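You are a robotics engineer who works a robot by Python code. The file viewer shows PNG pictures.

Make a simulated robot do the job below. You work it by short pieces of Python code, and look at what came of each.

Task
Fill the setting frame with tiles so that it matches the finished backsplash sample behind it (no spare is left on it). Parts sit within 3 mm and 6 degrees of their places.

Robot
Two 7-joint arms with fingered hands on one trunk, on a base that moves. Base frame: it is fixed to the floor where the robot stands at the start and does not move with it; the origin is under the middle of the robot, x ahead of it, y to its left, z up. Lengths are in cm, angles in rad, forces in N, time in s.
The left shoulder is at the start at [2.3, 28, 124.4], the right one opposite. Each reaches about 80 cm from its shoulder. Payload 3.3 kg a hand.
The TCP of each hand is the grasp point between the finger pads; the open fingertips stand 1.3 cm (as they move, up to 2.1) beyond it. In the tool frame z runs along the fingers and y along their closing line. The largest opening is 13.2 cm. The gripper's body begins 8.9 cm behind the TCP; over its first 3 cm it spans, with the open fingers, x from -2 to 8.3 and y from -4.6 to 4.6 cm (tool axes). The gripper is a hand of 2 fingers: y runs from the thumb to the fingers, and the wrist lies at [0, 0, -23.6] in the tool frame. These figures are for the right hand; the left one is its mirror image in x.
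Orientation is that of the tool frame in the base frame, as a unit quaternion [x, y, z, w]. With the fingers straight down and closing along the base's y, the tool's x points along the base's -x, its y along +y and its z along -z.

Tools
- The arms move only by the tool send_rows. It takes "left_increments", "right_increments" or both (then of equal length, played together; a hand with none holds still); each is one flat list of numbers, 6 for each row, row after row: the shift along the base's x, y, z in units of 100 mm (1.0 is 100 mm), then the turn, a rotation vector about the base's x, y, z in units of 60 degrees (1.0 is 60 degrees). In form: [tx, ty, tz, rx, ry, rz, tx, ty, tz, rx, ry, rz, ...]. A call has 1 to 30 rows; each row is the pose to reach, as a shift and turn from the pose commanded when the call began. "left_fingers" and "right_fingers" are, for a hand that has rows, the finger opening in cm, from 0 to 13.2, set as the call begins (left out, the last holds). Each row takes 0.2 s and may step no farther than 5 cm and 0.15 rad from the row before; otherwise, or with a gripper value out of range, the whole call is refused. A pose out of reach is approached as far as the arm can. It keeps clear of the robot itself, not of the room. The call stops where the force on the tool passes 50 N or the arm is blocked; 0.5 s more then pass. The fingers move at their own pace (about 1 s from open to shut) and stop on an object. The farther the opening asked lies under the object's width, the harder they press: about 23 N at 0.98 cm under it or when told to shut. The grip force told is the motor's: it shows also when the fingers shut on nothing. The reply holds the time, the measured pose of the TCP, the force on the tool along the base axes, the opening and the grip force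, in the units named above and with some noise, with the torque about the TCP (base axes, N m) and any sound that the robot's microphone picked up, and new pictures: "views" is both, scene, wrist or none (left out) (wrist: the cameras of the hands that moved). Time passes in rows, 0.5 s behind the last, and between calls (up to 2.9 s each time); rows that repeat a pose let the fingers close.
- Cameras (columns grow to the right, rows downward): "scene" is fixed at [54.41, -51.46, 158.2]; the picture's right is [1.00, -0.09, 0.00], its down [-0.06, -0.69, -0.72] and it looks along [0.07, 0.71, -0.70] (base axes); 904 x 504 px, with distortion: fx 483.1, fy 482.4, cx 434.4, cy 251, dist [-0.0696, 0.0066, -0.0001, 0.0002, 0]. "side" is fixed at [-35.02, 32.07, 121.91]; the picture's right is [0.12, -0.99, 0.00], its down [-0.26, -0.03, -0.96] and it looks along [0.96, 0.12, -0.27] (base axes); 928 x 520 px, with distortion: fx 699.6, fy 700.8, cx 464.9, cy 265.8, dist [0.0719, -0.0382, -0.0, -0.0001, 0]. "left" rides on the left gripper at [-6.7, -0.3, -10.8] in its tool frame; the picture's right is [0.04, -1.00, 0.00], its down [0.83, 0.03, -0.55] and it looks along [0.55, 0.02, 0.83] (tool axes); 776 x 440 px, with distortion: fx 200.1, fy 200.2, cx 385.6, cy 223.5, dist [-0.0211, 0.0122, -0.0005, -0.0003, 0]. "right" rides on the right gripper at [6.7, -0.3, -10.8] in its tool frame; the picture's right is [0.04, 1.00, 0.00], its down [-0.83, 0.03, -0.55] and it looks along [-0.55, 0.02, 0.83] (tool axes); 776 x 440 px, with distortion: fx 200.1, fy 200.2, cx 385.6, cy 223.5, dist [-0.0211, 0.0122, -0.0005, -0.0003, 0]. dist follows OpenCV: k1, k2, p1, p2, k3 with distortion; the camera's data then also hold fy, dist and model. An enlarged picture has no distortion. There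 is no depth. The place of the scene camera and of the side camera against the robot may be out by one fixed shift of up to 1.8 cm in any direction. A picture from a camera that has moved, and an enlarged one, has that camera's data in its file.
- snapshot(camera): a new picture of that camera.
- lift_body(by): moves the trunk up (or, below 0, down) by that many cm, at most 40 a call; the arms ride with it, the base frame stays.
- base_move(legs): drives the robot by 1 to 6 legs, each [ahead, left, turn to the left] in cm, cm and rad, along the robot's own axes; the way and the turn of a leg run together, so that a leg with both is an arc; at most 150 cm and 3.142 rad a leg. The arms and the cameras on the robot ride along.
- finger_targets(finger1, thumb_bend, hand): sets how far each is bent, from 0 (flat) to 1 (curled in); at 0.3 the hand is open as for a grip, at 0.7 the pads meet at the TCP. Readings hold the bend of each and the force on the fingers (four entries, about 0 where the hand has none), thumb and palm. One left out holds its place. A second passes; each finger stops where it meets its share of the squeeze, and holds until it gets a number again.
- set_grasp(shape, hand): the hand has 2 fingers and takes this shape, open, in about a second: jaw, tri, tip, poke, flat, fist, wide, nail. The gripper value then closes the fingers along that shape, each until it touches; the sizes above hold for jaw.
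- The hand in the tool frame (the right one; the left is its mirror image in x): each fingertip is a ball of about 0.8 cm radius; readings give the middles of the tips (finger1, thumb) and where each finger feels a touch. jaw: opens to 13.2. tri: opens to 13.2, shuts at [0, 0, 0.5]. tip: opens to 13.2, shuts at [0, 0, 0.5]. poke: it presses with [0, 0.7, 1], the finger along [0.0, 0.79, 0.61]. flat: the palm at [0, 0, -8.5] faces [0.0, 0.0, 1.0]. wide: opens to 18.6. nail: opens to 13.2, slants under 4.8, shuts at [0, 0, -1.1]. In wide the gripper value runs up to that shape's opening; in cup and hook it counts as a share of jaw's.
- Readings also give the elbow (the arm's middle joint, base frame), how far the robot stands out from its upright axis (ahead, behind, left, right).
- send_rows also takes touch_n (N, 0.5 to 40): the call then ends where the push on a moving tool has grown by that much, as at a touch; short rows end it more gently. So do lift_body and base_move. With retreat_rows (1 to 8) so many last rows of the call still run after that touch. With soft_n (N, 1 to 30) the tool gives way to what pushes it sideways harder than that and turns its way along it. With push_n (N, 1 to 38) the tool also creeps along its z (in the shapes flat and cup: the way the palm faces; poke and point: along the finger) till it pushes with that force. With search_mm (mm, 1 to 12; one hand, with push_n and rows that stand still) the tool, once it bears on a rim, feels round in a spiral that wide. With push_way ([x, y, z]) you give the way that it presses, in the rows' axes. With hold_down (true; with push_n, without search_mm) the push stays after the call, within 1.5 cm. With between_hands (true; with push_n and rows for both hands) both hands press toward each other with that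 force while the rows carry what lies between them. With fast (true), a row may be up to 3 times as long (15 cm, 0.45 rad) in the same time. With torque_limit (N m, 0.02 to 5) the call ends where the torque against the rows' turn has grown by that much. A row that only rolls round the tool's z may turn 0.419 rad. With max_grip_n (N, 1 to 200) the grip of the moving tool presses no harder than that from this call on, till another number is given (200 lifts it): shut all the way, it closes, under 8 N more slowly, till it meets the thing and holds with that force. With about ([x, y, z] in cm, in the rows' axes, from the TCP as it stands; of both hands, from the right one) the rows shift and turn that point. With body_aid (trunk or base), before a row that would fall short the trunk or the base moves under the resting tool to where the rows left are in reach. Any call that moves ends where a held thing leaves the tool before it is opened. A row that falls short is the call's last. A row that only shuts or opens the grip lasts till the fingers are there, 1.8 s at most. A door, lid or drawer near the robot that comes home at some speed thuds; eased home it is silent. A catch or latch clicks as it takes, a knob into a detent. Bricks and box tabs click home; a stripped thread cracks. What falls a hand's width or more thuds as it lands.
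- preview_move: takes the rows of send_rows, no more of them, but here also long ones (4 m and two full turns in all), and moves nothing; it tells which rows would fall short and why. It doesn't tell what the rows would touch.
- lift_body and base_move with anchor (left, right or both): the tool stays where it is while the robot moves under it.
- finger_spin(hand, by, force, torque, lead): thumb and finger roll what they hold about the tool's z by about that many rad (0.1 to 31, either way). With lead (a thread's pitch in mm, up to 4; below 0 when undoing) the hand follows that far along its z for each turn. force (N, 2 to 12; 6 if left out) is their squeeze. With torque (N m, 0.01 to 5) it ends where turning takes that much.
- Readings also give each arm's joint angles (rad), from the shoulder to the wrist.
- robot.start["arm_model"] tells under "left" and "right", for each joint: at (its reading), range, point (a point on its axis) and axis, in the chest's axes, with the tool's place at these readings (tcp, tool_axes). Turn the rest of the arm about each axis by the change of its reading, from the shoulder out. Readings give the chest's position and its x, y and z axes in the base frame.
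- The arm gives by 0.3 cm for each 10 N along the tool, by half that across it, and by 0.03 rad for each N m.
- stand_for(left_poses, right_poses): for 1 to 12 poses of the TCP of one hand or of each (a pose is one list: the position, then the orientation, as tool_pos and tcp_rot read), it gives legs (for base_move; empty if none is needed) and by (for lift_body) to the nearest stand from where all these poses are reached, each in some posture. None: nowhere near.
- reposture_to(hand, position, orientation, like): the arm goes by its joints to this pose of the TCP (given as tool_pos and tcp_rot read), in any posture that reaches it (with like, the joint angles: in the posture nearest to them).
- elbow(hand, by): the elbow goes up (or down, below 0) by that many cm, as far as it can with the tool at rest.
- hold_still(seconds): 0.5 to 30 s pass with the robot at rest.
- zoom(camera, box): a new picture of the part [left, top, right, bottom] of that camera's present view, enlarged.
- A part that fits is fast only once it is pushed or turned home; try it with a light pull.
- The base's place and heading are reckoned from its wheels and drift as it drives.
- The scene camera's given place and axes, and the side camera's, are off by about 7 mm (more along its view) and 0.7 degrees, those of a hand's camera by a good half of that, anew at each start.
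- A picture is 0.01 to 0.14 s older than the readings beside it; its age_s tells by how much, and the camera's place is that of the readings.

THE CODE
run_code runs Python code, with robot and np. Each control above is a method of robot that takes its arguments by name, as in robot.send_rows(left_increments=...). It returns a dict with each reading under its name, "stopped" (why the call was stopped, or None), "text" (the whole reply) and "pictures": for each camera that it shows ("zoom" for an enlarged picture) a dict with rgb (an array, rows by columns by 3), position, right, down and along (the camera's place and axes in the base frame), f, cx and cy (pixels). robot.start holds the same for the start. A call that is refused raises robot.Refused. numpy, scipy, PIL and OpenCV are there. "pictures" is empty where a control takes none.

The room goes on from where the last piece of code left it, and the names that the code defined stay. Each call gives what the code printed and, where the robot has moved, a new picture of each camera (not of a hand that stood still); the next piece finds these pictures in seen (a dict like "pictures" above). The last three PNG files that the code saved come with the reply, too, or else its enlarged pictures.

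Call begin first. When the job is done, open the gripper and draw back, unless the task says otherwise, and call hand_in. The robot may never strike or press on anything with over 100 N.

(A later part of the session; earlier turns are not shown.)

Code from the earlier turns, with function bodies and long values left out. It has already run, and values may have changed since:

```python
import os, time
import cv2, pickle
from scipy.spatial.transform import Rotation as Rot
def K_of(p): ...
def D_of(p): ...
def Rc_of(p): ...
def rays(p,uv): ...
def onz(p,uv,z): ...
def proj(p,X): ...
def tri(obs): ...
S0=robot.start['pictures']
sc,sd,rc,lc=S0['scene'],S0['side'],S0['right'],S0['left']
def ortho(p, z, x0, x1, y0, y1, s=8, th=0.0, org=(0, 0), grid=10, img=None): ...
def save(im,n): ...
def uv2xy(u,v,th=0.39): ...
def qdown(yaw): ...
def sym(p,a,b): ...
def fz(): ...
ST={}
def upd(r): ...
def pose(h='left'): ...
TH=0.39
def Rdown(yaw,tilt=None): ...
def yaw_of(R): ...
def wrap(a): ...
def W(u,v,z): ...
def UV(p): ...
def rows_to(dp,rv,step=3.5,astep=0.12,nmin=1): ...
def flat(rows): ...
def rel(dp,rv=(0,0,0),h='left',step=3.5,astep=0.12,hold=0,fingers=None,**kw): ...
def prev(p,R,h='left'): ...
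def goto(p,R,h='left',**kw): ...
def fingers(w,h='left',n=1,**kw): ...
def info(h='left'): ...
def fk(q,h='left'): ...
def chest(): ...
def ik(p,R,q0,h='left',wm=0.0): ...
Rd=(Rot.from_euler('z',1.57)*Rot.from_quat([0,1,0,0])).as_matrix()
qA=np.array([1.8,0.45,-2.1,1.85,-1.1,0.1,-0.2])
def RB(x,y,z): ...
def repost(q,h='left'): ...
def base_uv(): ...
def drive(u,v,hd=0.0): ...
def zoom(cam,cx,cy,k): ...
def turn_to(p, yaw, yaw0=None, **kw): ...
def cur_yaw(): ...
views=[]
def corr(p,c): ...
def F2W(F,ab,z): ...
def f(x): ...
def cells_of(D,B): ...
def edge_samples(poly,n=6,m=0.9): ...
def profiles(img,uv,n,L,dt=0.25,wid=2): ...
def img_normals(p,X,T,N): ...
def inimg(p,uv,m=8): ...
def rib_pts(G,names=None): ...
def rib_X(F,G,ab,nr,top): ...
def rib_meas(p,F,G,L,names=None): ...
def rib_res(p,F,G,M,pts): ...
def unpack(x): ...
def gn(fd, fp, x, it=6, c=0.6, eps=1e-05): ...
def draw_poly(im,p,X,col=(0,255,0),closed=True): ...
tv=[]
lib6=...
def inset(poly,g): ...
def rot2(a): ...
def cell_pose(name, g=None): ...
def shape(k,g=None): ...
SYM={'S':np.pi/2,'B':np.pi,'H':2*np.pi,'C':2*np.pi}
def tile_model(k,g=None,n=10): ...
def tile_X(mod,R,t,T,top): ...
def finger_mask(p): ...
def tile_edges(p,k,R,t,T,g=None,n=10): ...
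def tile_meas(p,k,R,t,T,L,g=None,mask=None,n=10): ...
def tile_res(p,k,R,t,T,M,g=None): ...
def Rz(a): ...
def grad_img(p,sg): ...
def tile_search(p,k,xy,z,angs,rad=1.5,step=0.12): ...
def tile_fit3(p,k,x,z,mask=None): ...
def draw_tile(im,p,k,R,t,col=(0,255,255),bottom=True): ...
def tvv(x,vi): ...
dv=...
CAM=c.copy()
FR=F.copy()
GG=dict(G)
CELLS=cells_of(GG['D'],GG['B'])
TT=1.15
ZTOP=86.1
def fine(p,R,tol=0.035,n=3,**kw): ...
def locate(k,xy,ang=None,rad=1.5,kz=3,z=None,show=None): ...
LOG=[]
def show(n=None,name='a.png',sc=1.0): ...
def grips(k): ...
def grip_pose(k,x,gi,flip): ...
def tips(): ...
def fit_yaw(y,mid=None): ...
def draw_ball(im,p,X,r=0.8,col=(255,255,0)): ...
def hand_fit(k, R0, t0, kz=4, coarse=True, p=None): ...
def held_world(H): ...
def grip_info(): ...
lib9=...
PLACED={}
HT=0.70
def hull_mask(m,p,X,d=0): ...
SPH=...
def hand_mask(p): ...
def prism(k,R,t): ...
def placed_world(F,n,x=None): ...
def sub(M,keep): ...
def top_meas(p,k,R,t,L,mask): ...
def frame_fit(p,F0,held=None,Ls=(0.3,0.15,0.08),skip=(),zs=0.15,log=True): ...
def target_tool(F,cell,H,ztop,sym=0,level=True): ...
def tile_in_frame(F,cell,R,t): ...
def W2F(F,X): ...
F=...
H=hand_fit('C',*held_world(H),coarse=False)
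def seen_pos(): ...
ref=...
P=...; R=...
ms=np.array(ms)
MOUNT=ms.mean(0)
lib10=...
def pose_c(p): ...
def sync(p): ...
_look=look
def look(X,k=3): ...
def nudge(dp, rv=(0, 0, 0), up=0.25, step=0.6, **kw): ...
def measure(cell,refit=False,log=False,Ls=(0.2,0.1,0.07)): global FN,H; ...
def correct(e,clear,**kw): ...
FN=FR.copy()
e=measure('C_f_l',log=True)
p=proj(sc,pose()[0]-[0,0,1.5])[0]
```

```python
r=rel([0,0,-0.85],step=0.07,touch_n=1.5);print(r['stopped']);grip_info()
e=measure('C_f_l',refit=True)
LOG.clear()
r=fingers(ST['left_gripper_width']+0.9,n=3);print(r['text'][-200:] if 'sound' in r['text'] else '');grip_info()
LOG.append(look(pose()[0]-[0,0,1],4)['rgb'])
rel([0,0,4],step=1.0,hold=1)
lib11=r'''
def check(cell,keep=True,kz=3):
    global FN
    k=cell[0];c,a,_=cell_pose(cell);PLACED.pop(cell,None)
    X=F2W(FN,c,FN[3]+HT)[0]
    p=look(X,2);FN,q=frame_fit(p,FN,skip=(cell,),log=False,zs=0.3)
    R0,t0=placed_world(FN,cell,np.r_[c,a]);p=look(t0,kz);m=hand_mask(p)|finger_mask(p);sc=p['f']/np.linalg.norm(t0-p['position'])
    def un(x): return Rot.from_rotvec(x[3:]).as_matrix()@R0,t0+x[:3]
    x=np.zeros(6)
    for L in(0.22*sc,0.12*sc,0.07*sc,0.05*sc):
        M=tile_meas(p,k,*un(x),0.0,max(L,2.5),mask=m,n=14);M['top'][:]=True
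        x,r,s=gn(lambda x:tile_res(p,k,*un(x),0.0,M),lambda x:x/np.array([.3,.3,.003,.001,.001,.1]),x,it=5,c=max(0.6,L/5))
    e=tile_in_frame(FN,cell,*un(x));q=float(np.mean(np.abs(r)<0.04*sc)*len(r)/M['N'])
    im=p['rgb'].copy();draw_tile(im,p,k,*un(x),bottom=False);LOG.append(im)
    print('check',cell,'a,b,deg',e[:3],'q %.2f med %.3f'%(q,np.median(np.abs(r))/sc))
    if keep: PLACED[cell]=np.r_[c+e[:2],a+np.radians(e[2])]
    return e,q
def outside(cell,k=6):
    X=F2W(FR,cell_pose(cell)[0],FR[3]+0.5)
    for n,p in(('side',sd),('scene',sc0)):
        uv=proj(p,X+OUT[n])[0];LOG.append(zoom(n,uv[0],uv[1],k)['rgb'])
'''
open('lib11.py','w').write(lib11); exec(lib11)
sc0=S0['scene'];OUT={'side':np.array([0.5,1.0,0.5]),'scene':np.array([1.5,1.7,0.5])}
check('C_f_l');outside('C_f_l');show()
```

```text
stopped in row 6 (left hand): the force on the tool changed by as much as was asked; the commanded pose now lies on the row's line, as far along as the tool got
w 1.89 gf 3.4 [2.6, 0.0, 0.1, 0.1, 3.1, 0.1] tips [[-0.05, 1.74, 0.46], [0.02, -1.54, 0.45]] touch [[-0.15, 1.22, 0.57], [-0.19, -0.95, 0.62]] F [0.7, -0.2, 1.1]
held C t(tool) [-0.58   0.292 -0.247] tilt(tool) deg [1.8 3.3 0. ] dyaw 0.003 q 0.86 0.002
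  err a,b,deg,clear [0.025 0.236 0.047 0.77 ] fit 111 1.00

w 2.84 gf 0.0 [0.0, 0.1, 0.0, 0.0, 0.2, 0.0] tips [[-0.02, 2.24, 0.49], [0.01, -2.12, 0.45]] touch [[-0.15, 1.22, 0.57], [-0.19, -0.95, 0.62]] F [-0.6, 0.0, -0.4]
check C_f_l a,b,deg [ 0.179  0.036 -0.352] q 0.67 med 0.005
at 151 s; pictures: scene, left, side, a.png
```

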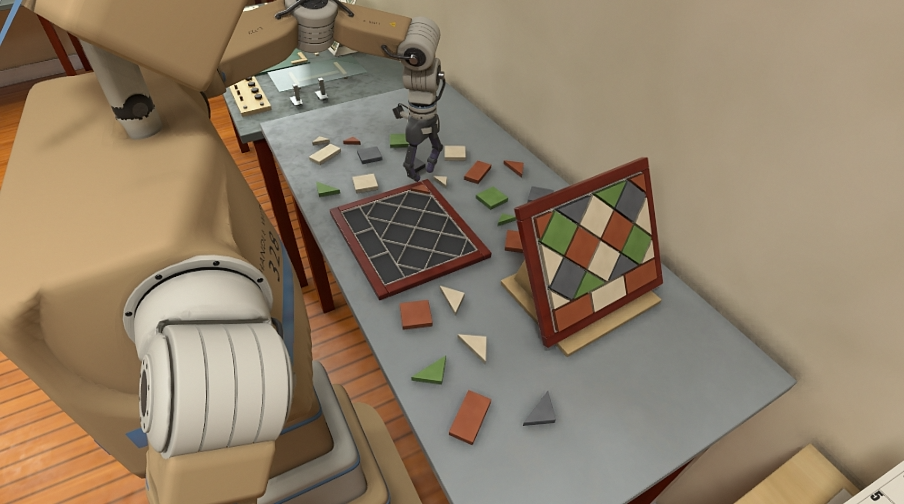

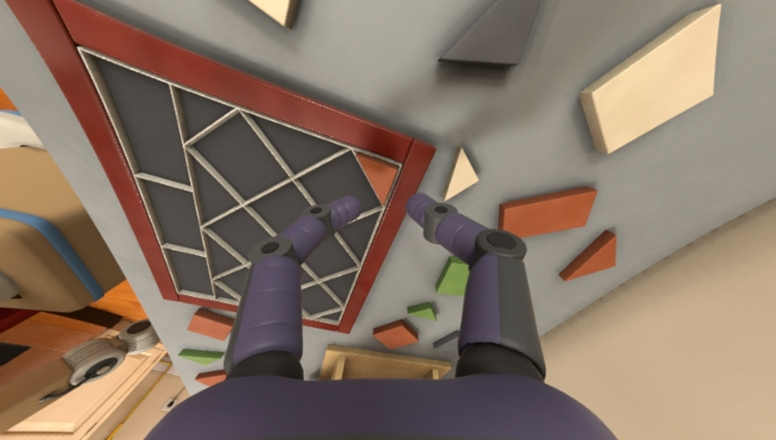

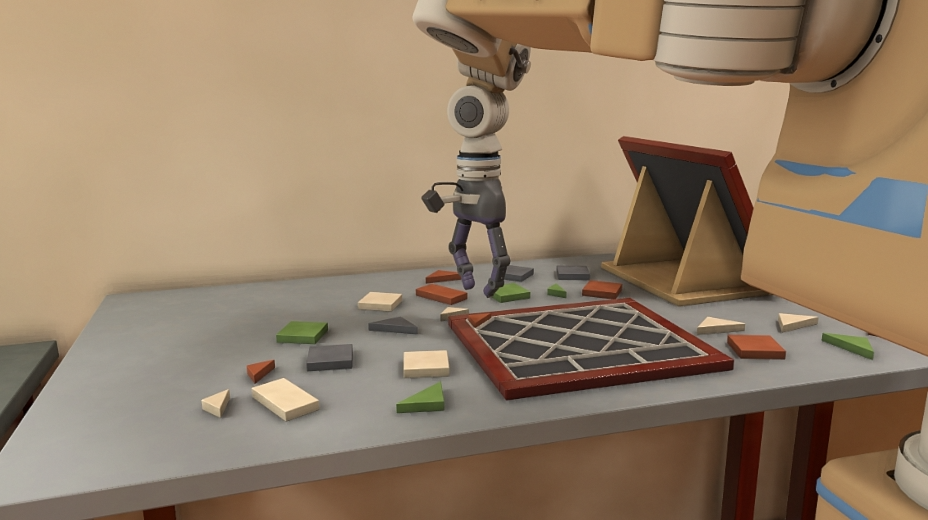

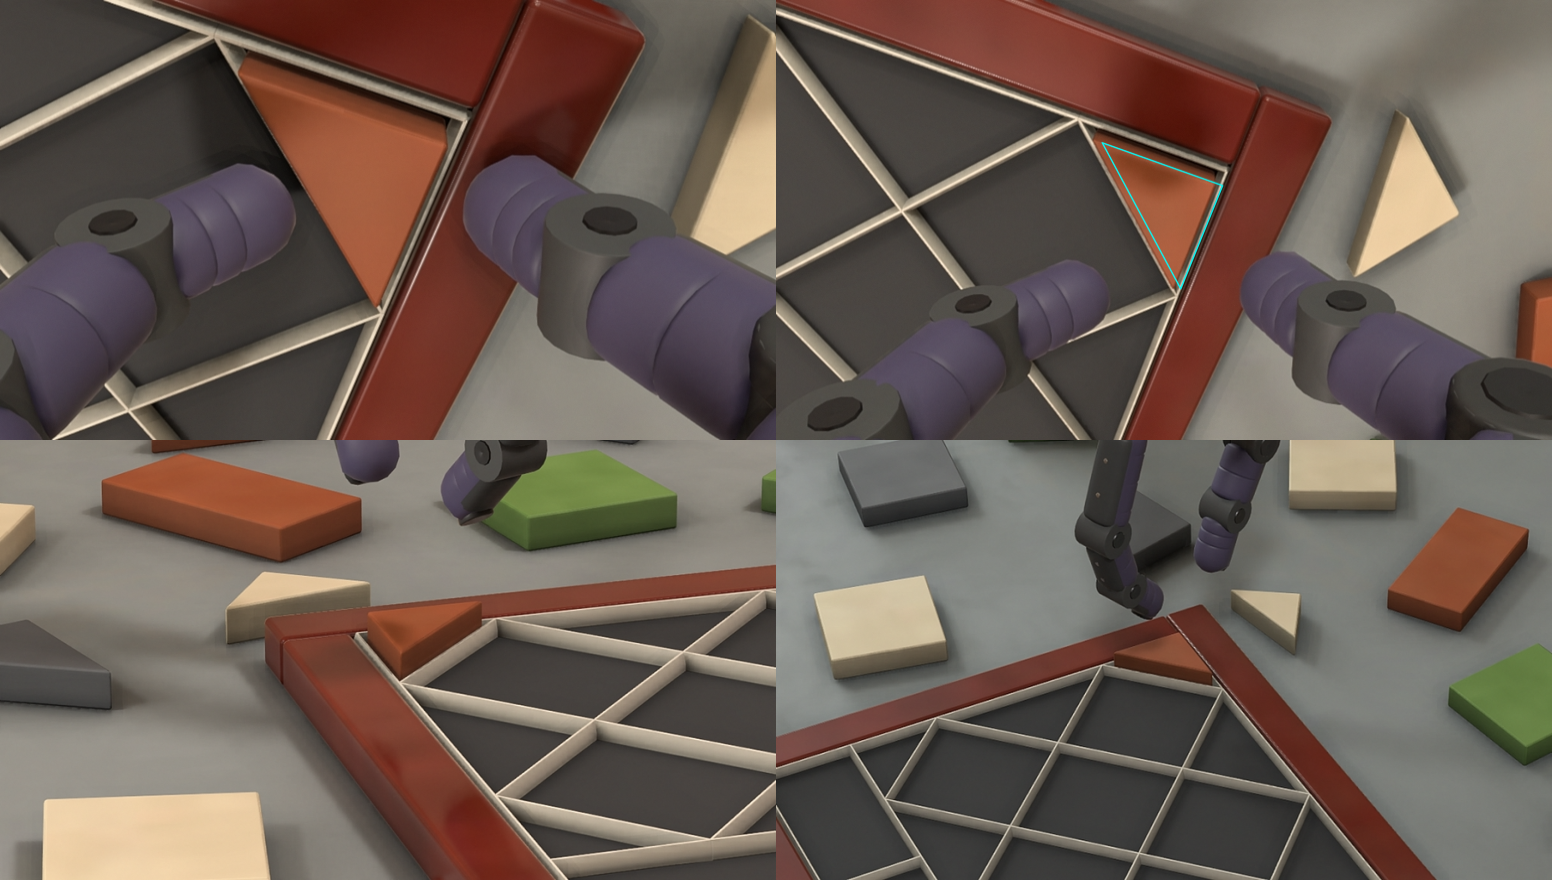

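```python
lib6=lib6.replace("    kk=dd.argmax(1);ii=np.arange(len(kk));pk=d[ii,kk]\n",
"""    kk=dd.argmax(1);ii=np.arange(len(kk))
    lm=np.zeros_like(d,bool);lm[:,1:-1]=(d[:,1:-1]>=d[:,:-2])&(d[:,1:-1]>=d[:,2:])&(dd[:,1:-1]>0)&(d[:,1:-1]>np.maximum(INTH,0.15*d.max(1))[:,None])
    if T==0: kk=np.where(lm.any(1),d.shape[1]-1-lm[:,::-1].argmax(1),kk)
    pk=d[ii,kk]
""")
INTH=10
open('lib6.py','w').write(lib6); exec(lib6)
check('C_f_l',kz=5)
goto(pose()[0]+[0,0,3],pose()[1]);turn_to(np.r_[F2W(FN,[5,9],0)[0,:2],93],3.4,fingers=9)
check('C_f_l',kz=5);show()
```

```text
check C_f_l a,b,deg [-0.048 -0.009 -0.073] q 0.98 med 0.003
check C_f_l a,b,deg [-0.037 -0.007 -0.33 ] q 1.00 med 0.003
at 155 s; pictures: scene, left, side, a.png
```

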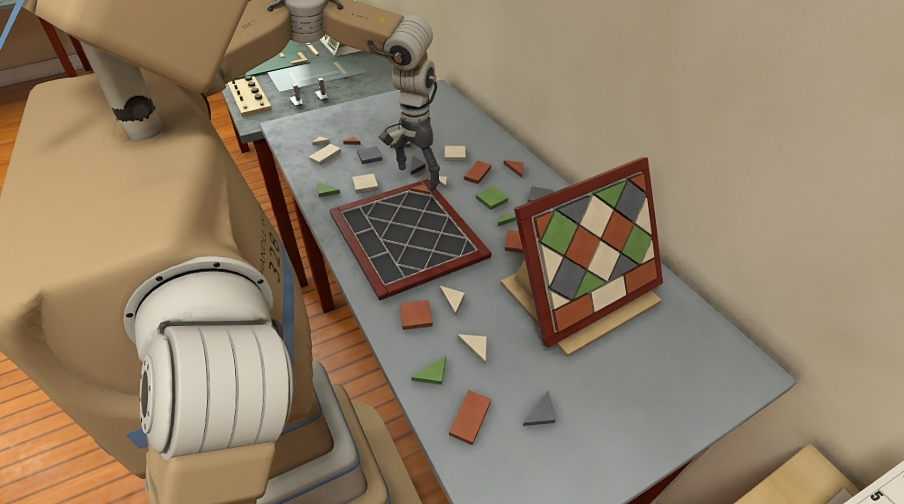

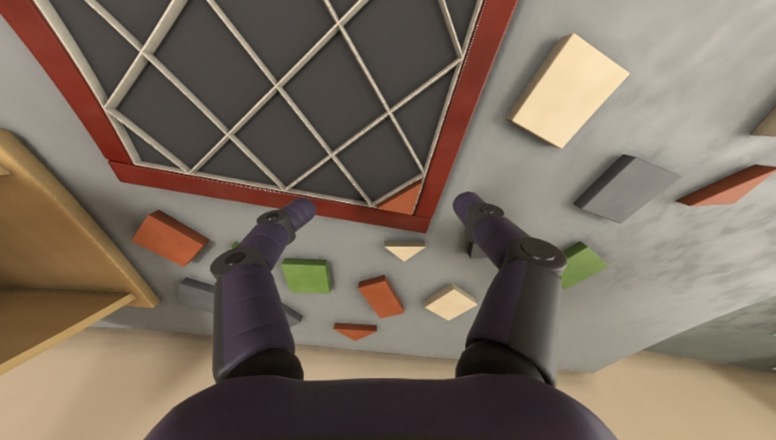

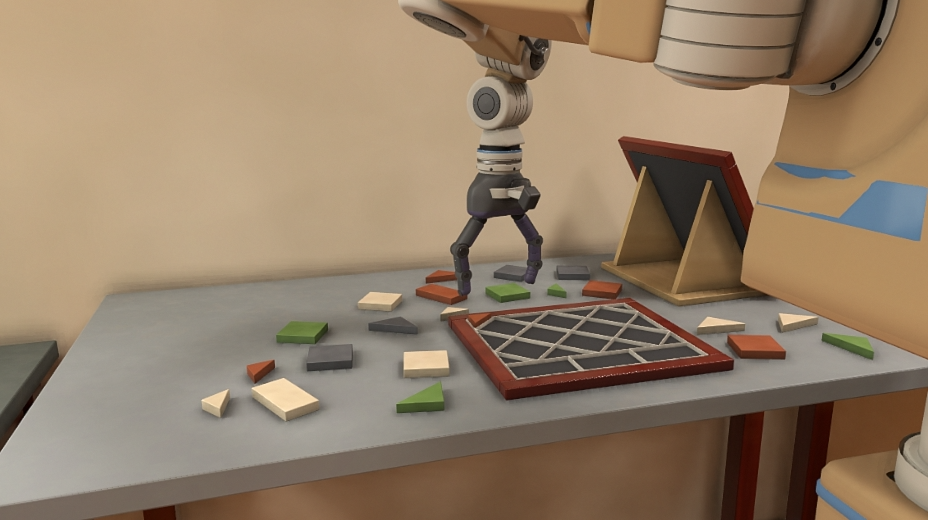

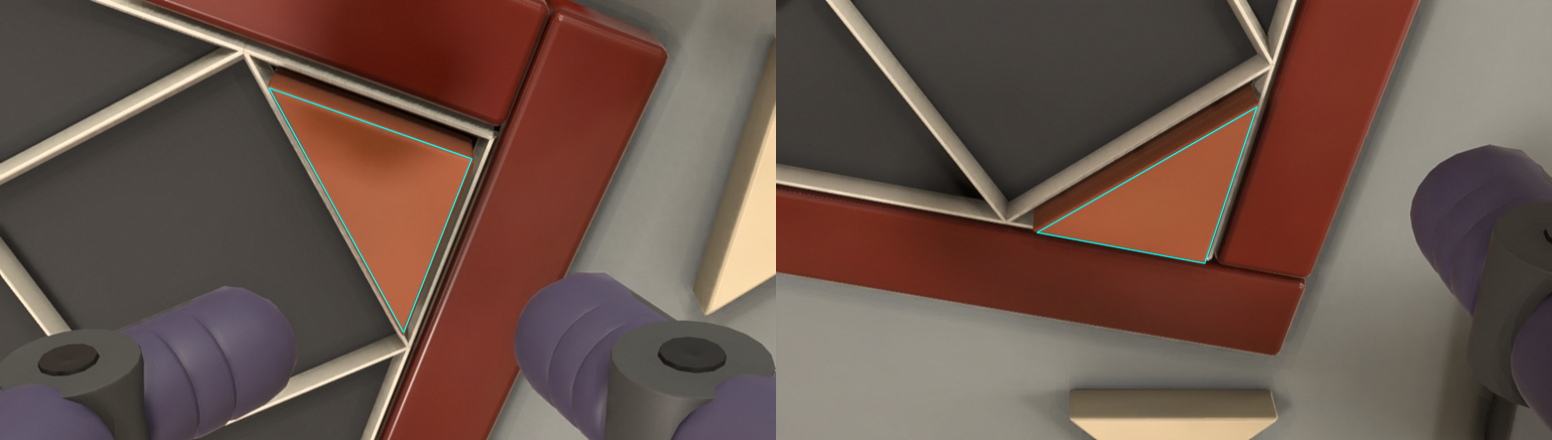

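```python
print('legs',[UV(x).round(1) for x in onz(rc,[(328,162),(297,163),(549,78),(598,42)],0)])
print('base front (z 0,10,20)',[onz(rc,[(385,84),(322,60),(458,62)],z).round(1) for z in (5,20)])
p=corr(views[0],CAM+dv[0]);print(W2F(FR,onz(p,[(235,413),(557,400)],86.15)))
p=corr(views[3],CAM+dv[3]);print(W2F(FR,onz(p,[(198,832-443),(588,811-443)],86.15)))
p=corr(views[10],CAM+dv[10]);print(W2F(FR,onz(p,[(157,190),(387,436),(625,304)],86.15)))
print('stand base',[UV(x).round(1) for x in onz(corr(seen['left'],CAM),[(160,303),(50,160),(0,130)],86.0)])
print('sample top',[UV(tri([(sc0,a),(sd,b)])[0]).round(1) for a,b in [((516,208),(731,153)),((647,158),(621,138)),((545,346),(783,291))]])
print('frame by scene/side',UV(tri([(sc0,(490,253)),(sd,(630,298))])[0]),UV(F2W(FR,[10.5,-14.7],86.15)[0]))
turn_to(W(69,12,100),3.14,fingers=13)
far=look(W(86,5,86),2);far2=look(W(90,-3,86),5)
turn_to(W(58,0,100),1.57)
rt=look(W(56,-28,86),3)
save(np.vstack([np.hstack([far['rgb'],far2['rgb']]),np.hstack([rt['rgb'],rt['rgb']*0])]),'a.png')
```

```text
legs [array([ 46.5, -53.4,   0. ]), array([ 40.8, -70.7,   0. ]), array([47.1, 64.1,  0. ]), array([41. , 82.2,  0. ])]
base front (z 0,10,20) [array([[ 24.8,  -0.1,   5. ],
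       [ 17.3, -27.8,   5. ],
       [ 15.6,  31.5,   5. ]]), array([[ 25.2,   0. ,  20. ],
       [ 18.8, -24. ,  20. ],
       [ 17.2,  27.3,  20. ]])]
[[-14.974 -14.631]
 [ 10.553 -14.679]]
[[ 10.401 -14.745]
 [ 10.192  14.828]]
[[-14.815  14.64 ]
 [-14.879 -14.699]
 [ 10.451 -14.613]]
stand base [array([ 93.3, -13.6,  86. ]), array([ 72.6, -14. ,  86. ]), array([ 70.8, -15.4,  86. ])]
sample top [array([ 69.5, -21.9, 110.3]), array([ 99.9, -20.3, 109.8]), array([ 70.2, -34.3,  88.1])]
frame by scene/side [74.328 -9.928 87.717] [73.473 -9.726 86.15 ]
at 160 s; pictures: scene, left, side, a.png
```

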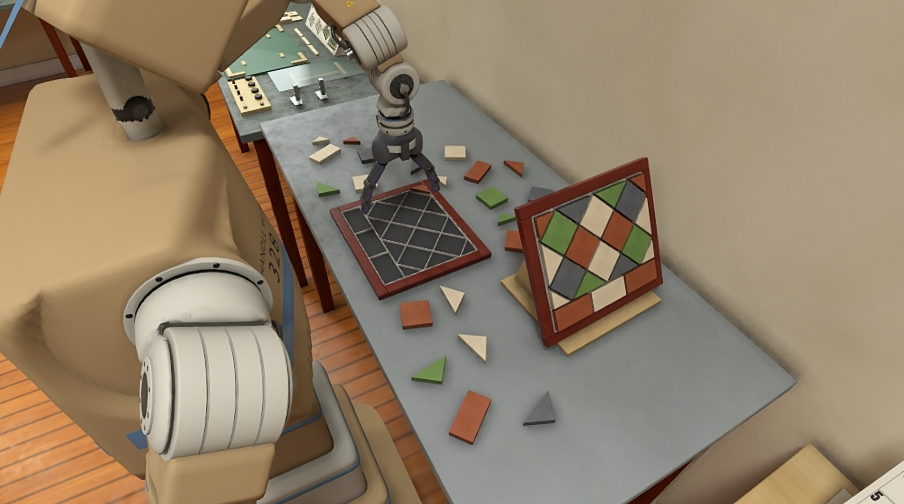

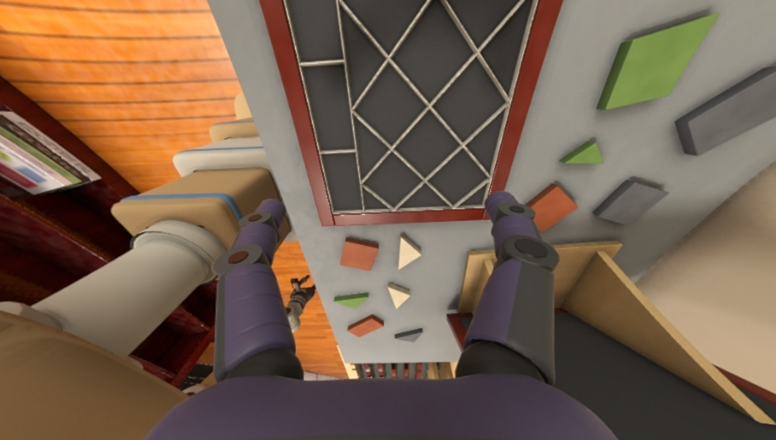

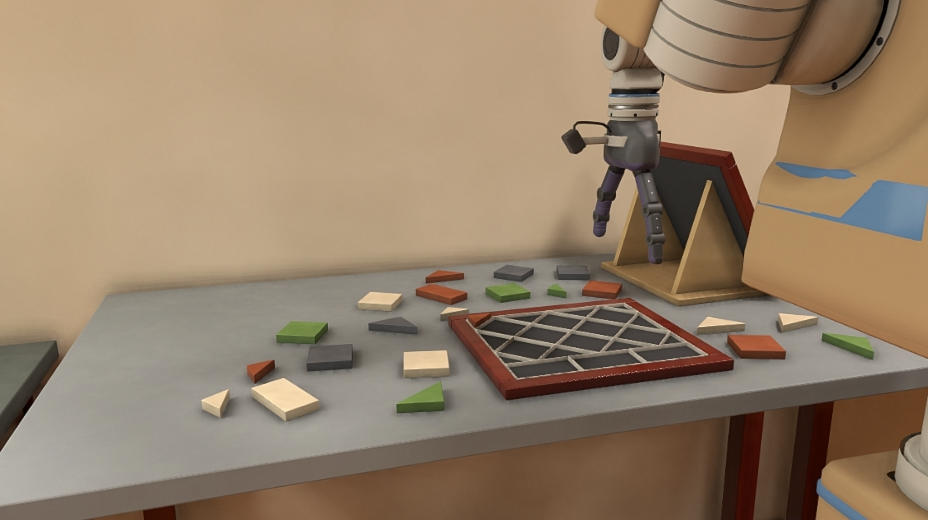

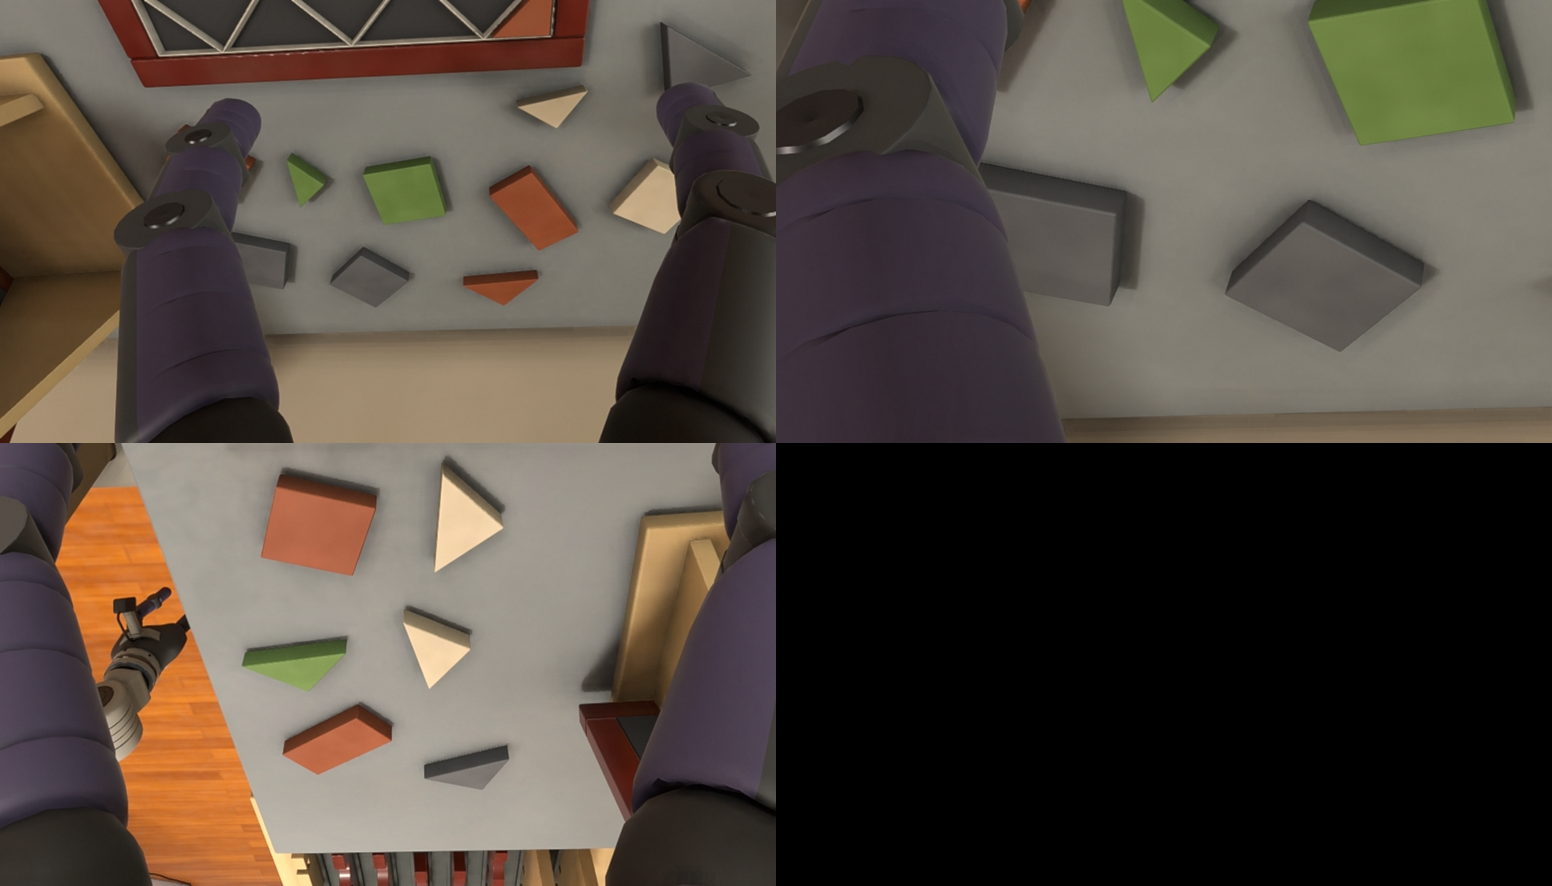

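```python
wide=corr(seen['left'],CAM)
tsv=look(W(80,-9,86),4)
src={'cC1':('C',tv[1],(1415-776,197)),'cB':('B',tv[1],(1292-776,180)),'tC2':('C',tv[1],(1313-776,332)),'kS1':('S',tv[1],(1187-776,360)),'cS1':('S',tv[1],(1003-776,290)),'gH1':('H',tv[1],(997-776,88)),
'gS1':('S',tv[0],(725,105)),'kH1':('H',tv[3],(1220-776,790-443)),'cC2':('C',far,(555,110)),'cS2':('S',far,(655,200)),'tB1':('B',far,(533,212)),'gS2':('S',far,(406,195)),'kS2':('S',far,(371,281)),
'tS1':('S',wide,(549,210)),'kS3':('S',wide,(634,203)),'sp_tH':('H',far,(502,288)),'sp_gC':('C',far,(306,183)),
'tS2':('S',rt,(318,530-443)),'cH1':('H',rt,(460,522-443)),'cH2':('H',rt,(434,652-443)),'gH2':('H',rt,(300,668-443)),'tB2':('B',rt,(337,745-443)),'kH2':('H',rt,(472,772-443))}
TILES={}
for n,(k,p,uv) in src.items():
    xy=onz(p,uv,ZTOP)[0][:2]
    x,s_=tile_search(p,k,xy,ZTOP,np.arange(0,SYM[k],0.07),rad=0.75,step=0.15)
    x,q=tile_fit3(p,k,x,ZTOP,finger_mask(p));TILES[n]=(k,np.r_[W2F(FR,x[:2]),x[2]-FR[2]]);print(n,UV(x[:2]),'%.2f'%wrap(x[2]-TH),'%.2f %.3f'%q)
def tile_w(n):
    k,x=TILES[n];return k,np.r_[F2W(FN,x[:2],0)[0,:2],x[2]+FN[2]]
pm=dict(position=np.r_[uv2xy(70,3),86+800],right=np.r_[uv2xy(0,-1),0],down=np.r_[uv2xy(-1,0),0],along=np.array([0,0,-1.]),f=8000,cx=560,cy=300)
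im=ortho(sc0,86.7,42-1.9+2,102,-53+1,59,s=10,th=TH,grid=0)
im=np.zeros((600,1120,3),np.uint8)
for n in TILES:
    k,x=tile_w(n);draw_tile(im,pm,k,Rz(x[2]),np.r_[x[:2],86],bottom=False);uv=proj(pm,np.r_[x[:2],86])[0];cv2.putText(im,n,(int(uv[0])-14,int(uv[1])+4),0,.4,(255,255,255),1)
for n,P in CELLS.items(): draw_poly(im,pm,F2W(FR,P,86),(0,255,0))
save(im,'a.png')
```

```text
cC1 [54.752 49.938] 1.43 1.00 0.006
cB [53.819 43.172] 0.47 0.72 0.017
tC2 [62.503 45.745] 1.06 1.00 0.007
kS1 [64.301 37.182] -0.12 0.98 0.021
cS1 [59.124 25.928] -0.19 0.60 0.015
gH1 [49.198 27.889] -2.52 1.00 0.005
gS1 [74.303 40.312] -0.40 0.80 0.013
kH1 [73.218 27.27 ] -0.49 1.00 0.004
cC2 [76.134 18.044] 0.22 1.00 0.015
cS2 [84.904 27.543] 1.09 0.65 0.025
tB1 [85.886 17.576] 0.60 1.00 0.024
gS2 [83.662  6.852] 0.16 0.98 0.019
kS2 [94.316  2.118] 0.81 1.00 0.020
tS1 [80.715 -8.427] 0.92 0.76 0.021
kS3 [91.519 -7.913] -0.32 0.94 0.046
sp_tH [95.781 14.843] 0.11 1.00 0.016
sp_gC [82.232 -1.1  ] 1.54 1.00 0.013
tS2 [ 52.813 -16.406] -0.31 1.00 0.009
cH1 [ 60.815 -16.122] -0.05 0.78 0.010
cH2 [ 59.389 -27.377] 0.22 1.00 0.005
gH2 [ 50.242 -28.841] -1.40 0.75 0.023
tB2 [ 51.941 -38.647] 0.67 0.77 0.029
kH2 [ 62.352 -43.028] -1.17 1.00 0.012
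at 160 s; pictures: a.png
```

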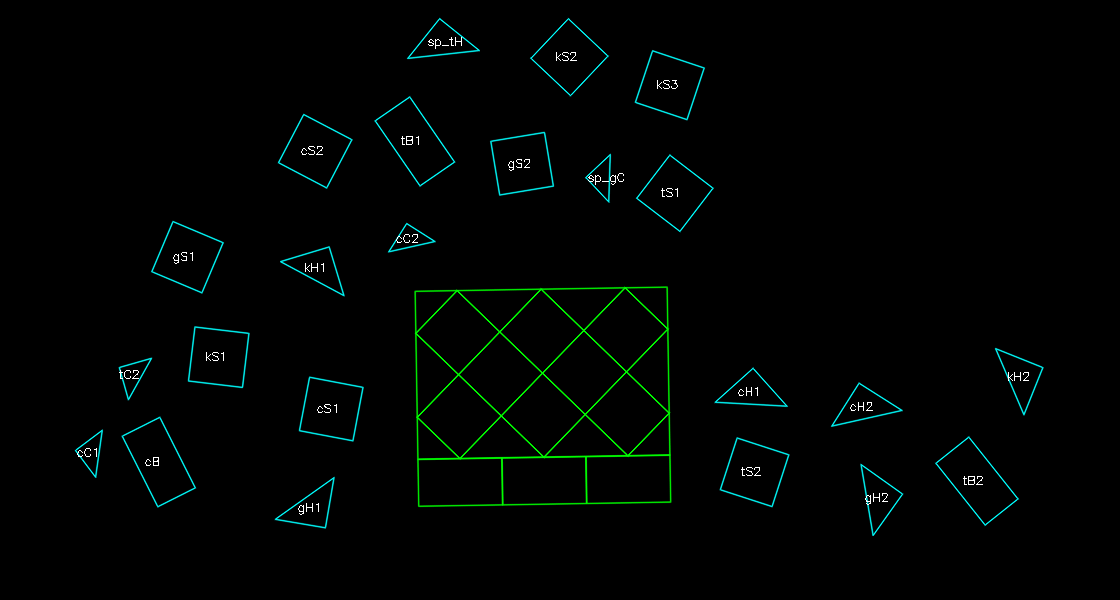

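```python
from scipy.interpolate import RegularGridInterpolator as RGI
xs=np.arange(22,56,2.5);ys=np.arange(0,76,4.);MG=np.zeros((len(xs),len(ys),2));Q7=np.zeros((len(xs),len(ys)))
t0=time.time()
for i,x_ in enumerate(xs):
    for j,y_ in enumerate(ys):
        for l,z_ in enumerate((-38,-28)):
            q,e,m=ik(np.array([x_,y_,z_]),Rd,qA,wm=0.2)
            MG[i,j,l]=min(m[:6].min(),(q[3]-0.45)*0.6) if e<0.2 and q[2]<-1 else -0.3
            if l==0: Q7[i,j]=q[6]
print(time.time()-t0)
MGm=MG.min(2)
print('    ',' '.join('%3d'%y for y in ys[::-1]))
for i in range(len(xs))[::-1]: print('%4.1f'%xs[i],' '.join('%3d'%(100*m) for m in MGm[i,::-1]))
mgI=RGI((xs,ys),MGm,bounds_error=False,fill_value=-1);q7I=RGI((xs,ys),Q7,bounds_error=False,fill_value=None)
p=robot.snapshot(camera='right')['pictures']['right']
print('shelf',[UV(x).round(0) for x in onz(p,[(162,229),(0,115)],0)],'legs',[UV(x).round(0) for x in onz(p,[(452,127),(505,48)],0)])
```

```text
38.36912703514099
      72  68  64  60  56  52  48  44  40  36  32  28  24  20  16  12   8   4   0
54.5 -30 -30 -30 -30 -30 -30 -30 -30 -30 -30 -30 -30 -30 -30 -30 -30 -30 -30 -30
52.0 -30 -30 -30 -30 -30 -30 -30 -30 -30   3   5   6   6   5 -30 -30 -30 -30 -30
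49.5 -30 -30 -30 -30 -30 -30 -30   4  11  18  22  23  22  19  14   9 -30 -30 -30
47.0 -30 -30 -30 -30 -30   0   8  20  24  26  28  30  31  32  31  23  14 -30 -30
44.5 -30 -30 -30 -30   0  11  20  22  24  26  28  30  32  33  34  33  25   7 -30
42.0 -30 -30 -30 -30  11  17  19  21  23  26  28  31  33  34  35  35  32  17   0
39.5 -30 -30 -30   7  14  15  17  19  22  25  28  30  33  35  36  36  35  23   7
37.0 -30 -30   2  11  11  13  15  17  20  24  27  30  33  36  37  37  36  26  12
34.5 -30 -30   8   7   8   9  11  15  18  22  26  30  33  36  37  37  37  28  14
32.0 -30   2   4   3   2   4   7  11  16  20  25  29  33  36  37  38  37  29  16
29.5 -30   3   0   0   0   0   1   6  12  18  24  23  24  28  34  38  37  28  16
27.0  -4   0   0 -30 -30   0   0   0   8  16  13  12  13  17  23  32  37  27  15
24.5   1 -30 -30 -30 -30 -30 -30   0   4   7   2   0   2   6  13  23  34  25  13
22.0 -30 -30 -30 -30 -30 -30 -30 -30   0 -30 -30 -30 -30 -30   3  13  25  22  10
shelf [array([ -73., -137.,    0.]), array([-83., -91.,   0.])] legs [array([ 42., -70.,   0.]), array([ 47., -52.,   0.])]
at 160 s; pictures: none, as the robot has not moved
```

```python
lib12=r'''
DROVE=[False]
def to_robot(uv,b): return uv2xy(uv[0]-b[0],uv[1]-b[1],-b[2])
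def margin(uv,b):
    r=to_robot(uv,b);return float(min(mgI(r)[0],mgI(r+[1,0])[0],mgI(r-[1,0])[0]))
def q7_at(uv,yaw,b): return float(q7I(to_robot(uv,b))[0])+(yaw-b[2]-1.57)
STANDS=[np.array([22.,v,h]) for v in np.arange(-16,27,3.) for h in np.arange(0,-1.31,-0.1)]
def dcost(a,b): return 0.0008*abs(a[1]-b[1])+0.03*abs(a[2]-b[2])
def plan_stand(uv,b0,nxt=None,need=0.19):
    if margin(uv,b0)>=need: return b0
    def sc(b):
        s=min(margin(uv,b),0.26)-dcost(b,b0)
        if nxt is not None and min(margin(nxt,b),margin(uv,b))>=need: s+=0.1
        return s
    return max(STANDS,key=sc)
def go_stand(b):
    b0=base_uv()
    if np.abs(b-b0).max()<0.02 or (np.linalg.norm(b[:2]-b0[:2])<1 and abs(b[2]-b0[2])<0.03): return
    P,R=pose()
    if P[2]<95.5: rel([0,0,96-P[2]],step=2.0)
    y=cur_yaw();y=np.clip(y,b0[2]+0.3,b0[2]+3.4)
    turn_to(RB(31,16,97),y,step=3.0)
    legs=[];hd=b0[2]
    if b[2]>hd+0.02: legs.append([0,0,b[2]-hd]);hd=b[2]
    d=uv2xy(b[0]-b0[0],b[1]-b0[1],-hd)
    if np.linalg.norm(d)>0.8: legs.append([d[0],d[1],0])
    if abs(b[2]-hd)>0.02: legs.append([0,0,b[2]-hd])
    r=upd(robot.base_move(legs=[[float(a) for a in l] for l in legs]));DROVE[0]=True
    print('drove to',base_uv(),r['stopped'] or '')
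    if r['stopped']: raise RuntimeError('base stopped')
def poly_dist(P,x):
    d=[]
    for a,b in zip(P,np.roll(P,-1,0)):
        t=np.clip((x-a)@(b-a)/((b-a)@(b-a)),0,1);d.append(np.linalg.norm(x-a-t*(b-a)))
    ins=cv2.pointPolygonTest(P.astype(np.float32),(float(x[0]),float(x[1])),False)>0
    return -min(d) if ins else min(d)
OUTER=np.array([[10.5,-14.7],[10.5,14.7],[-14.9,14.7],[-14.9,-14.7]])
def free_at(n,xy):
    ab=W2F(FN,xy);d=[poly_dist(OUTER,ab)]
    for m,(k,x) in TILES.items():
        if m!=n: d.append(poly_dist(shape(k)@rot2(x[2]).T+x[:2],ab))
    return min(d)
def placed_dist(cell,ab):
    return min([9]+[poly_dist(shape(m[0])@rot2(x[2]).T+x[:2],ab) for m,x in PLACED.items() if m!=cell])
def cam_bad(uv,yaw):
    c=np.array(uv[:2])+9*np.array([np.cos(yaw),np.sin(yaw)])
    return c[0]>65 and -40<c[1]<-11
def yaw_for(uv,y,b):
    return min([y+2*np.pi*i for i in range(-3,4)],key=lambda a:abs(q7_at(uv,a,b)))
def options(n,cell,b1=None,b2=None):
    k,x=tile_w(n);c,a,_=cell_pose(cell);cw=F2W(FN,c,0)[0,:2]
    b1=plan_stand(UV(x[:2]),base_uv(),UV(cw)) if b1 is None else b1
    b2=plan_stand(UV(cw),b1) if b2 is None else b2;out=[]
    for gi in range(2):
      for fl in range(2):
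        g,y,w=grip_pose(k,x,gi,fl);y=yaw_for(UV(g),y,b1);d=np.array([-np.sin(y+TH),np.cos(y+TH)])
        fr=min(free_at(n,g+s*d*(w/2+e)) for s in(1,-1) for e in(1.8,2.6))
        for sym in np.arange(0,2*np.pi-1e-3,SYM[k]):
            g2,y2,_=grip_pose(k,np.r_[cw,FN[2]+a+sym],gi,fl);y2=yaw_for(UV(g2),y2,b2);d=np.array([-np.sin(y2+TH),np.cos(y2+TH)])
            pd=[placed_dist(cell,W2F(FN,g2+s*d*(w/2+0.8))) for s in(1,-1)]
            qa,qb=q7_at(UV(g),y,b1),q7_at(UV(g2),y2,b2)
            cost=3*sum(np.clip(0.9-p,0,0.9) for p in pd)+5*max(0,1.3-fr)+0.1*(abs(qa)+abs(qb))+0.05*abs(qa-qb)+8*max(0,abs(qa)-2.45)+8*max(0,abs(qb)-2.45)+20*cam_bad(UV(g),y)+20*cam_bad(UV(g2),y2)+(0.5 if k=='B' and gi==0 else 0)
            out.append(dict(cost=cost,n=n,cell=cell,gi=gi,fl=fl,sym=sym,y=y,y2=y2,w=w,free=fr,pd=pd,q7=(qa,qb),b1=b1,b2=b2))
    out.sort(key=lambda o:o['cost']);return out
def say(o): print(o['n'],o['cell'],'cost %.2f gi %d yaw %.2f -> %.2f free %.1f'%(o['cost'],o['gi'],o['y'],o['y2'],o['free']),'pd',np.round(o['pd'],2),'q7',np.round(o['q7'],1),'b1',o['b1'],'%.2f'%margin(UV(tile_w(o['n'])[1][:2]),o['b1']),'b2',o['b2'])
def near(a,b): return a+2*np.pi*np.round((b-a)/(2*np.pi))
BOFF=np.array([0,-0.03,0])
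def approach(o):
    go_stand(o['b1']);k,x=tile_w(o['n'])
    g,y,w=grip_pose(k,x,o['gi'],o['fl']);y=near(y,o['y'])
    if pose()[0][2]<92.5: rel([0,0,93-pose()[0][2]],step=2)
    turn_to(np.r_[g,93.0],y,fingers=w+2.0);goto(np.r_[g,90.5],Rdown(y),step=1.5,hold=1)
    x,q=locate(k,x[:2],x[2],rad=1.8 if DROVE[0] else 0.8,kz=2.5)
    if q[0]<0.55: raise RuntimeError('tile not found')
    for z,kz in((88.0,3),):
        g,y,w=grip_pose(k,x,o['gi'],o['fl']);R=Rdown(y)
        goto(np.r_[g,z]+R.apply(BOFF),R,step=1.0,hold=1)
        P0=pose()[0];look(np.r_[x[:2],ZTOP],6)
        x,q=locate(k,x[:2],x[2],rad=0.5,kz=kz)
        if q[0]<0.55: raise RuntimeError('tile not found')
    LOG.pop(-2);o['x']=x
def grab(o,force=None):
    global H
    k=TILES[o['n']][0];x=o['x']
    g,y,w=grip_pose(k,x,o['gi'],o['fl']);R=Rdown(y);P0,R0=pose()
    nudge(np.r_[g,87.0]+R.apply(BOFF)-P0,[0,0,wrap(y-yaw_of(R0))],step=0.5)
    r=rel([0,0,-1.1],step=0.075,touch_n=1.5)
    z=pose()[0][2];print('touch at %.2f'%z,bool(r['stopped']))
    if not r['stopped'] or z>86.85: grip_info();raise RuntimeError('odd touch')
    x,q=locate(k,x[:2],x[2],rad=0.3,kz=3);LOG.pop()
    P0,R0=pose();g,y,w=grip_pose(k,x,o['gi'],o['fl']);off=R0.inv().apply(np.r_[g,P0[2]]-P0)+BOFF;print('grip off (tool)',off[:2])
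    if np.abs(off[:2]).max()>0.13:
        nudge(R0.apply(off)+[0,0,0.08]);x,q=locate(k,x[:2],x[2],rad=0.3,kz=3);LOG.pop()
    P0,R0=pose();H=(R0.as_matrix().T@Rz(x[2]),R0.inv().apply(np.r_[x[:2],ZTOP]-P0))
    r=fingers(0,n=3,max_grip_n=force or (7 if k=='C' else 10))
    r=rel([0,0,3.5],step=0.6,hold=1);grip_info()
    if abs(ST['left_gripper_width']-w)>0.45: raise RuntimeError('odd width')
    look(pose()[0],6);H=hand_fit(k,*held_world(H),kz=3 if k in'SB' else 4)
    if H[2][0]<0.5: raise RuntimeError('odd hold')
    o['from']=TILES.pop(o['n'])
def frame_search(p,F0,held=None,rad=2.0):
    m=hand_mask(p)|finger_mask(p)
    if held is not None: hull_mask(m,p,prism(*held),6)
    S=[(edge_samples(OUTER,25,1),-0.05)]
    for n in CELLS:
        if n in PLACED: x=PLACED[n];S.append((edge_samples(shape(n[0])@rot2(x[2]).T+x[:2],4,.7),HT))
        else: S.append((edge_samples(inset(CELLS[n],0.1),3,1),-0.1))
    ab=np.vstack([s[0][0] for s in S]);tg=np.vstack([s[0][2] for s in S]);nr=np.vstack([s[0][1] for s in S]);zz=np.concatenate([np.full(len(s[0][0]),s[1]) for s in S])
    X=F2W(F0,ab,F0[3]+zz);uv,nn=img_normals(p,X,F2W([0,0,F0[2]],tg,0),F2W([0,0,F0[2]],nr,0))
    ok=inimg(p,uv,25)&(((X-p['position'])@Rc_of(p))[:,2]>5);ab,zz,nn=ab[ok],zz[ok],nn[ok]
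    gx,gy=grad_img(p,2.0);gx[m>0]=0;gy[m>0]=0;Hh,Wd=m.shape;best=(-1,)
    o=np.arange(-rad,rad+1e-6,0.15);O=np.array([(a,b,0) for a in o for b in o]);n2=np.tile(nn,(len(O),1))
    for da in(-0.024,-0.012,0,0.012,0.024):
        F=np.array(F0)+[0,0,da,0];U=proj(p,(F2W(F,ab,F[3]+zz)[None]+O[:,None]).reshape(-1,3))
        x=np.clip(np.round(U[:,0]),0,Wd-1).astype(int);y=np.clip(np.round(U[:,1]),0,Hh-1).astype(int)
        s=np.sqrt(np.linalg.norm(gx[y,x]*n2[:,:1]+gy[y,x]*n2[:,1:],axis=1)).reshape(len(O),-1).mean(1);j=s.argmax()
        if s[j]>best[0]: best=(s[j],F+np.r_[O[j,:2],0,0])
    return best[1]
def reloc(held=None):
    global FN
    p=look(F2W(FN,[-1,0],86.2)[0]*0.4+0.6*np.r_[pose()[0][:2],86.2],1.6);h=None if held is None else (held,*held_world(H))
    F=frame_search(p,FN,h);F,q=frame_fit(p,F,h,Ls=(0.3,0.2,0.1),log=False)
    print('reloc shift',F-FN,q)
    if q[1]<0.6 or q[0]<40: frame_fit(p,F,h);raise RuntimeError('frame not found')
    FN=F;DROVE[0]=False
def hand_refit(k):
    global H
    p=look(held_world(H)[1],3 if k in'SB' else 4);R0,t0=held_world(H);m=finger_mask(p);sc=p['f']/np.linalg.norm(t0-p['position'])
    def un(x): return Rot.from_rotvec(x[3:]).as_matrix()@R0,t0+x[:3]
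    x=np.zeros(6)
    for L in(0.15*sc,0.08*sc,0.05*sc):
        M=tile_meas(p,k,*un(x),0.0,max(L,2.5),mask=m,n=14);M['top'][:]=True
        x,r,s=gn(lambda x:tile_res(p,k,*un(x),0.0,M),lambda x:x/np.array([.2,.2,.005,.01,.01,.05]),x,it=5,c=max(0.6,L/5))
    q=float(np.mean(np.abs(r)<0.04*sc)*len(r)/M['N']);R,t=un(x);P,Rt=pose();Rm=Rt.as_matrix()
    print('  refit',x[:3],np.degrees(x[3:]).round(1),'q %.2f'%q)
    im=p['rgb'].copy();draw_tile(im,p,k,R,t);LAST['refit']=im
    if q>0.55: H=(Rm.T@R,Rm.T@(t-P),(q,))
    return q
LAST={}
def carry(o):
    cell=o['cell'];k=cell[0]
    if pose()[0][2]<92.5: rel([0,0,93-pose()[0][2]],step=1.5)
    go_stand(o['b2'])
    def tgt(cl):
        P,R=target_tool(FN,cell,H,FN[3]+TT+cl,o['sym'],level=False);return P,near(yaw_of(R),o['y2'])
    P,y=tgt(6.0);turn_to(P,y,step=2.5,astep=0.11)
    if DROVE[0]: reloc(k)
    P,y=tgt(2.2);goto(P,Rdown(y),step=1.2,hold=1)
    hand_refit(k);e=measure(cell,Ls=(0.35,0.2,0.1,0.07))
    c0=(HT if min(o['pd'])<0.75 else 0)+0.4
    for i in range(4):
        correct(e,c0);e=measure(cell)
        if np.abs(e[:2]).max()<0.045 and abs(e[2])<0.6 and abs(e[3]-c0)<0.2: break
    o['e']=e;o['c0']=c0
    if np.abs(e[:2]).max()>0.1: raise RuntimeError('not aligned')
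def lower(o):
    cell=o['cell'];e=o['e']
    r=rel([0,0,-(e[3]+0.5 if o['c0']<0.5 else e[3]-0.2)],step=0.06,touch_n=1.5);print('touch',bool(r['stopped']),ST['left_finger forces'],ST['left_force'])
    hand_refit(cell[0]);LOG.append(LAST['refit']);e=measure(cell);o['e']=e
    return e
def let_go(o):
    cell=o['cell']
    r=fingers(ST['left_gripper_width']+0.9,n=3)
    if 'sound' in r['text']: print(r['text'][r['text'].index('sound'):][:200])
    rel([0,0,5],step=1.2,hold=1)
    e,q=check(cell,kz=3 if cell[0] in'SB' else 4);DONE[cell]=o['n']
    return e,q
DONE={'C_f_l':'tC1'}
'''
open('lib12.py','w').write(lib12); exec(lib12)
for o in options('tC2','C_f_r')[:4]: say(o)
```

```text
tC2 C_f_r cost 0.17 gi 0 yaw 3.03 -> 1.19 free 2.2 pd [9 9] q7 [ 0.7 -0.4] b1 [22. 11.  0.] 0.26 b2 [22.   2.  -0.5]
tC2 C_f_r cost 0.18 gi 1 yaw 2.24 -> 0.41 free 1.8 pd [9 9] q7 [-0.1 -1.2] b1 [22. 11.  0.] 0.26 b2 [22.   2.  -0.5]
tC2 C_f_r cost 5.32 gi 1 yaw 5.38 -> 3.55 free 1.8 pd [9 9] q7 [3.  1.9] b1 [22. 11.  0.] 0.26 b2 [22.   2.  -0.5]
tC2 C_f_r cost 22.87 gi 0 yaw -0.12 -> 4.34 free 2.2 pd [9 9] q7 [-2.4  2.7] b1 [22. 11.  0.] 0.26 b2 [22.   2.  -0.5]
at 160 s; pictures: none, as the robot has not moved
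```

```python
t0=time.time()
o=options('tC2','C_f_r')[0];approach(o);grab(o);carry(o);e=lower(o);show();print(time.time()-t0)
```

```text
drove to [22.159 10.85   0.002] 
locate C [62.57  45.536] ang 1.074 q 0.83 0.014
locate C [62.465 45.755] ang 1.065 q 0.85 0.004
touch at 86.43 True
locate C [62.56  45.794] ang 1.065 q 1.00 0.006
grip off (tool) [-0.098  0.03 ]
w 1.84 gf 2.9 [2.6, 0.1, 0.0, 0.0, 2.5, 0.0] tips [[0.01, 1.73, 0.5], [0.05, -1.6, 0.38]] touch [[0.17, 1.13, 0.52], [0.27, -0.99, 0.42]] F [-0.6, -0.3, 0.0]
held C t(tool) [0.274 0.267 0.256] tilt(tool) deg [-1.2 -1.9 -0. ] dyaw 0.004 q 0.76 0.004
drove to [21.614  1.949 -0.495] 
reloc shift [-0.161 -0.185  0.001  0.145] (240, 0.9833333333333333, 0.16824664186951938)
  refit [ 0.01  -0.052 -0.002] [ 1.7 -0.7  1.1] q 0.83
  err a,b,deg,clear [-0.08   0.007  1.495  2.142] fit 108 0.99
  err a,b,deg,clear [ 0.044 -0.068  0.256  0.428] fit 81 1.00
  err a,b,deg,clear [ 0.007 -0.014 -0.247  0.42 ] fit 84 0.99
touch True [2.6, 0.0, 0.0, 0.1, 3.7, 0.0] [0.0, -0.6, 0.9]
  refit [-0.024 -0.058 -0.002] [ 2.1 -0.5  0.4] q 0.81
  err a,b,deg,clear [ 0.    -0.057  0.213  0.26 ] fit 82 1.00
59.071019649505615
at 192 s; pictures: scene, right, left, side, a.png
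```

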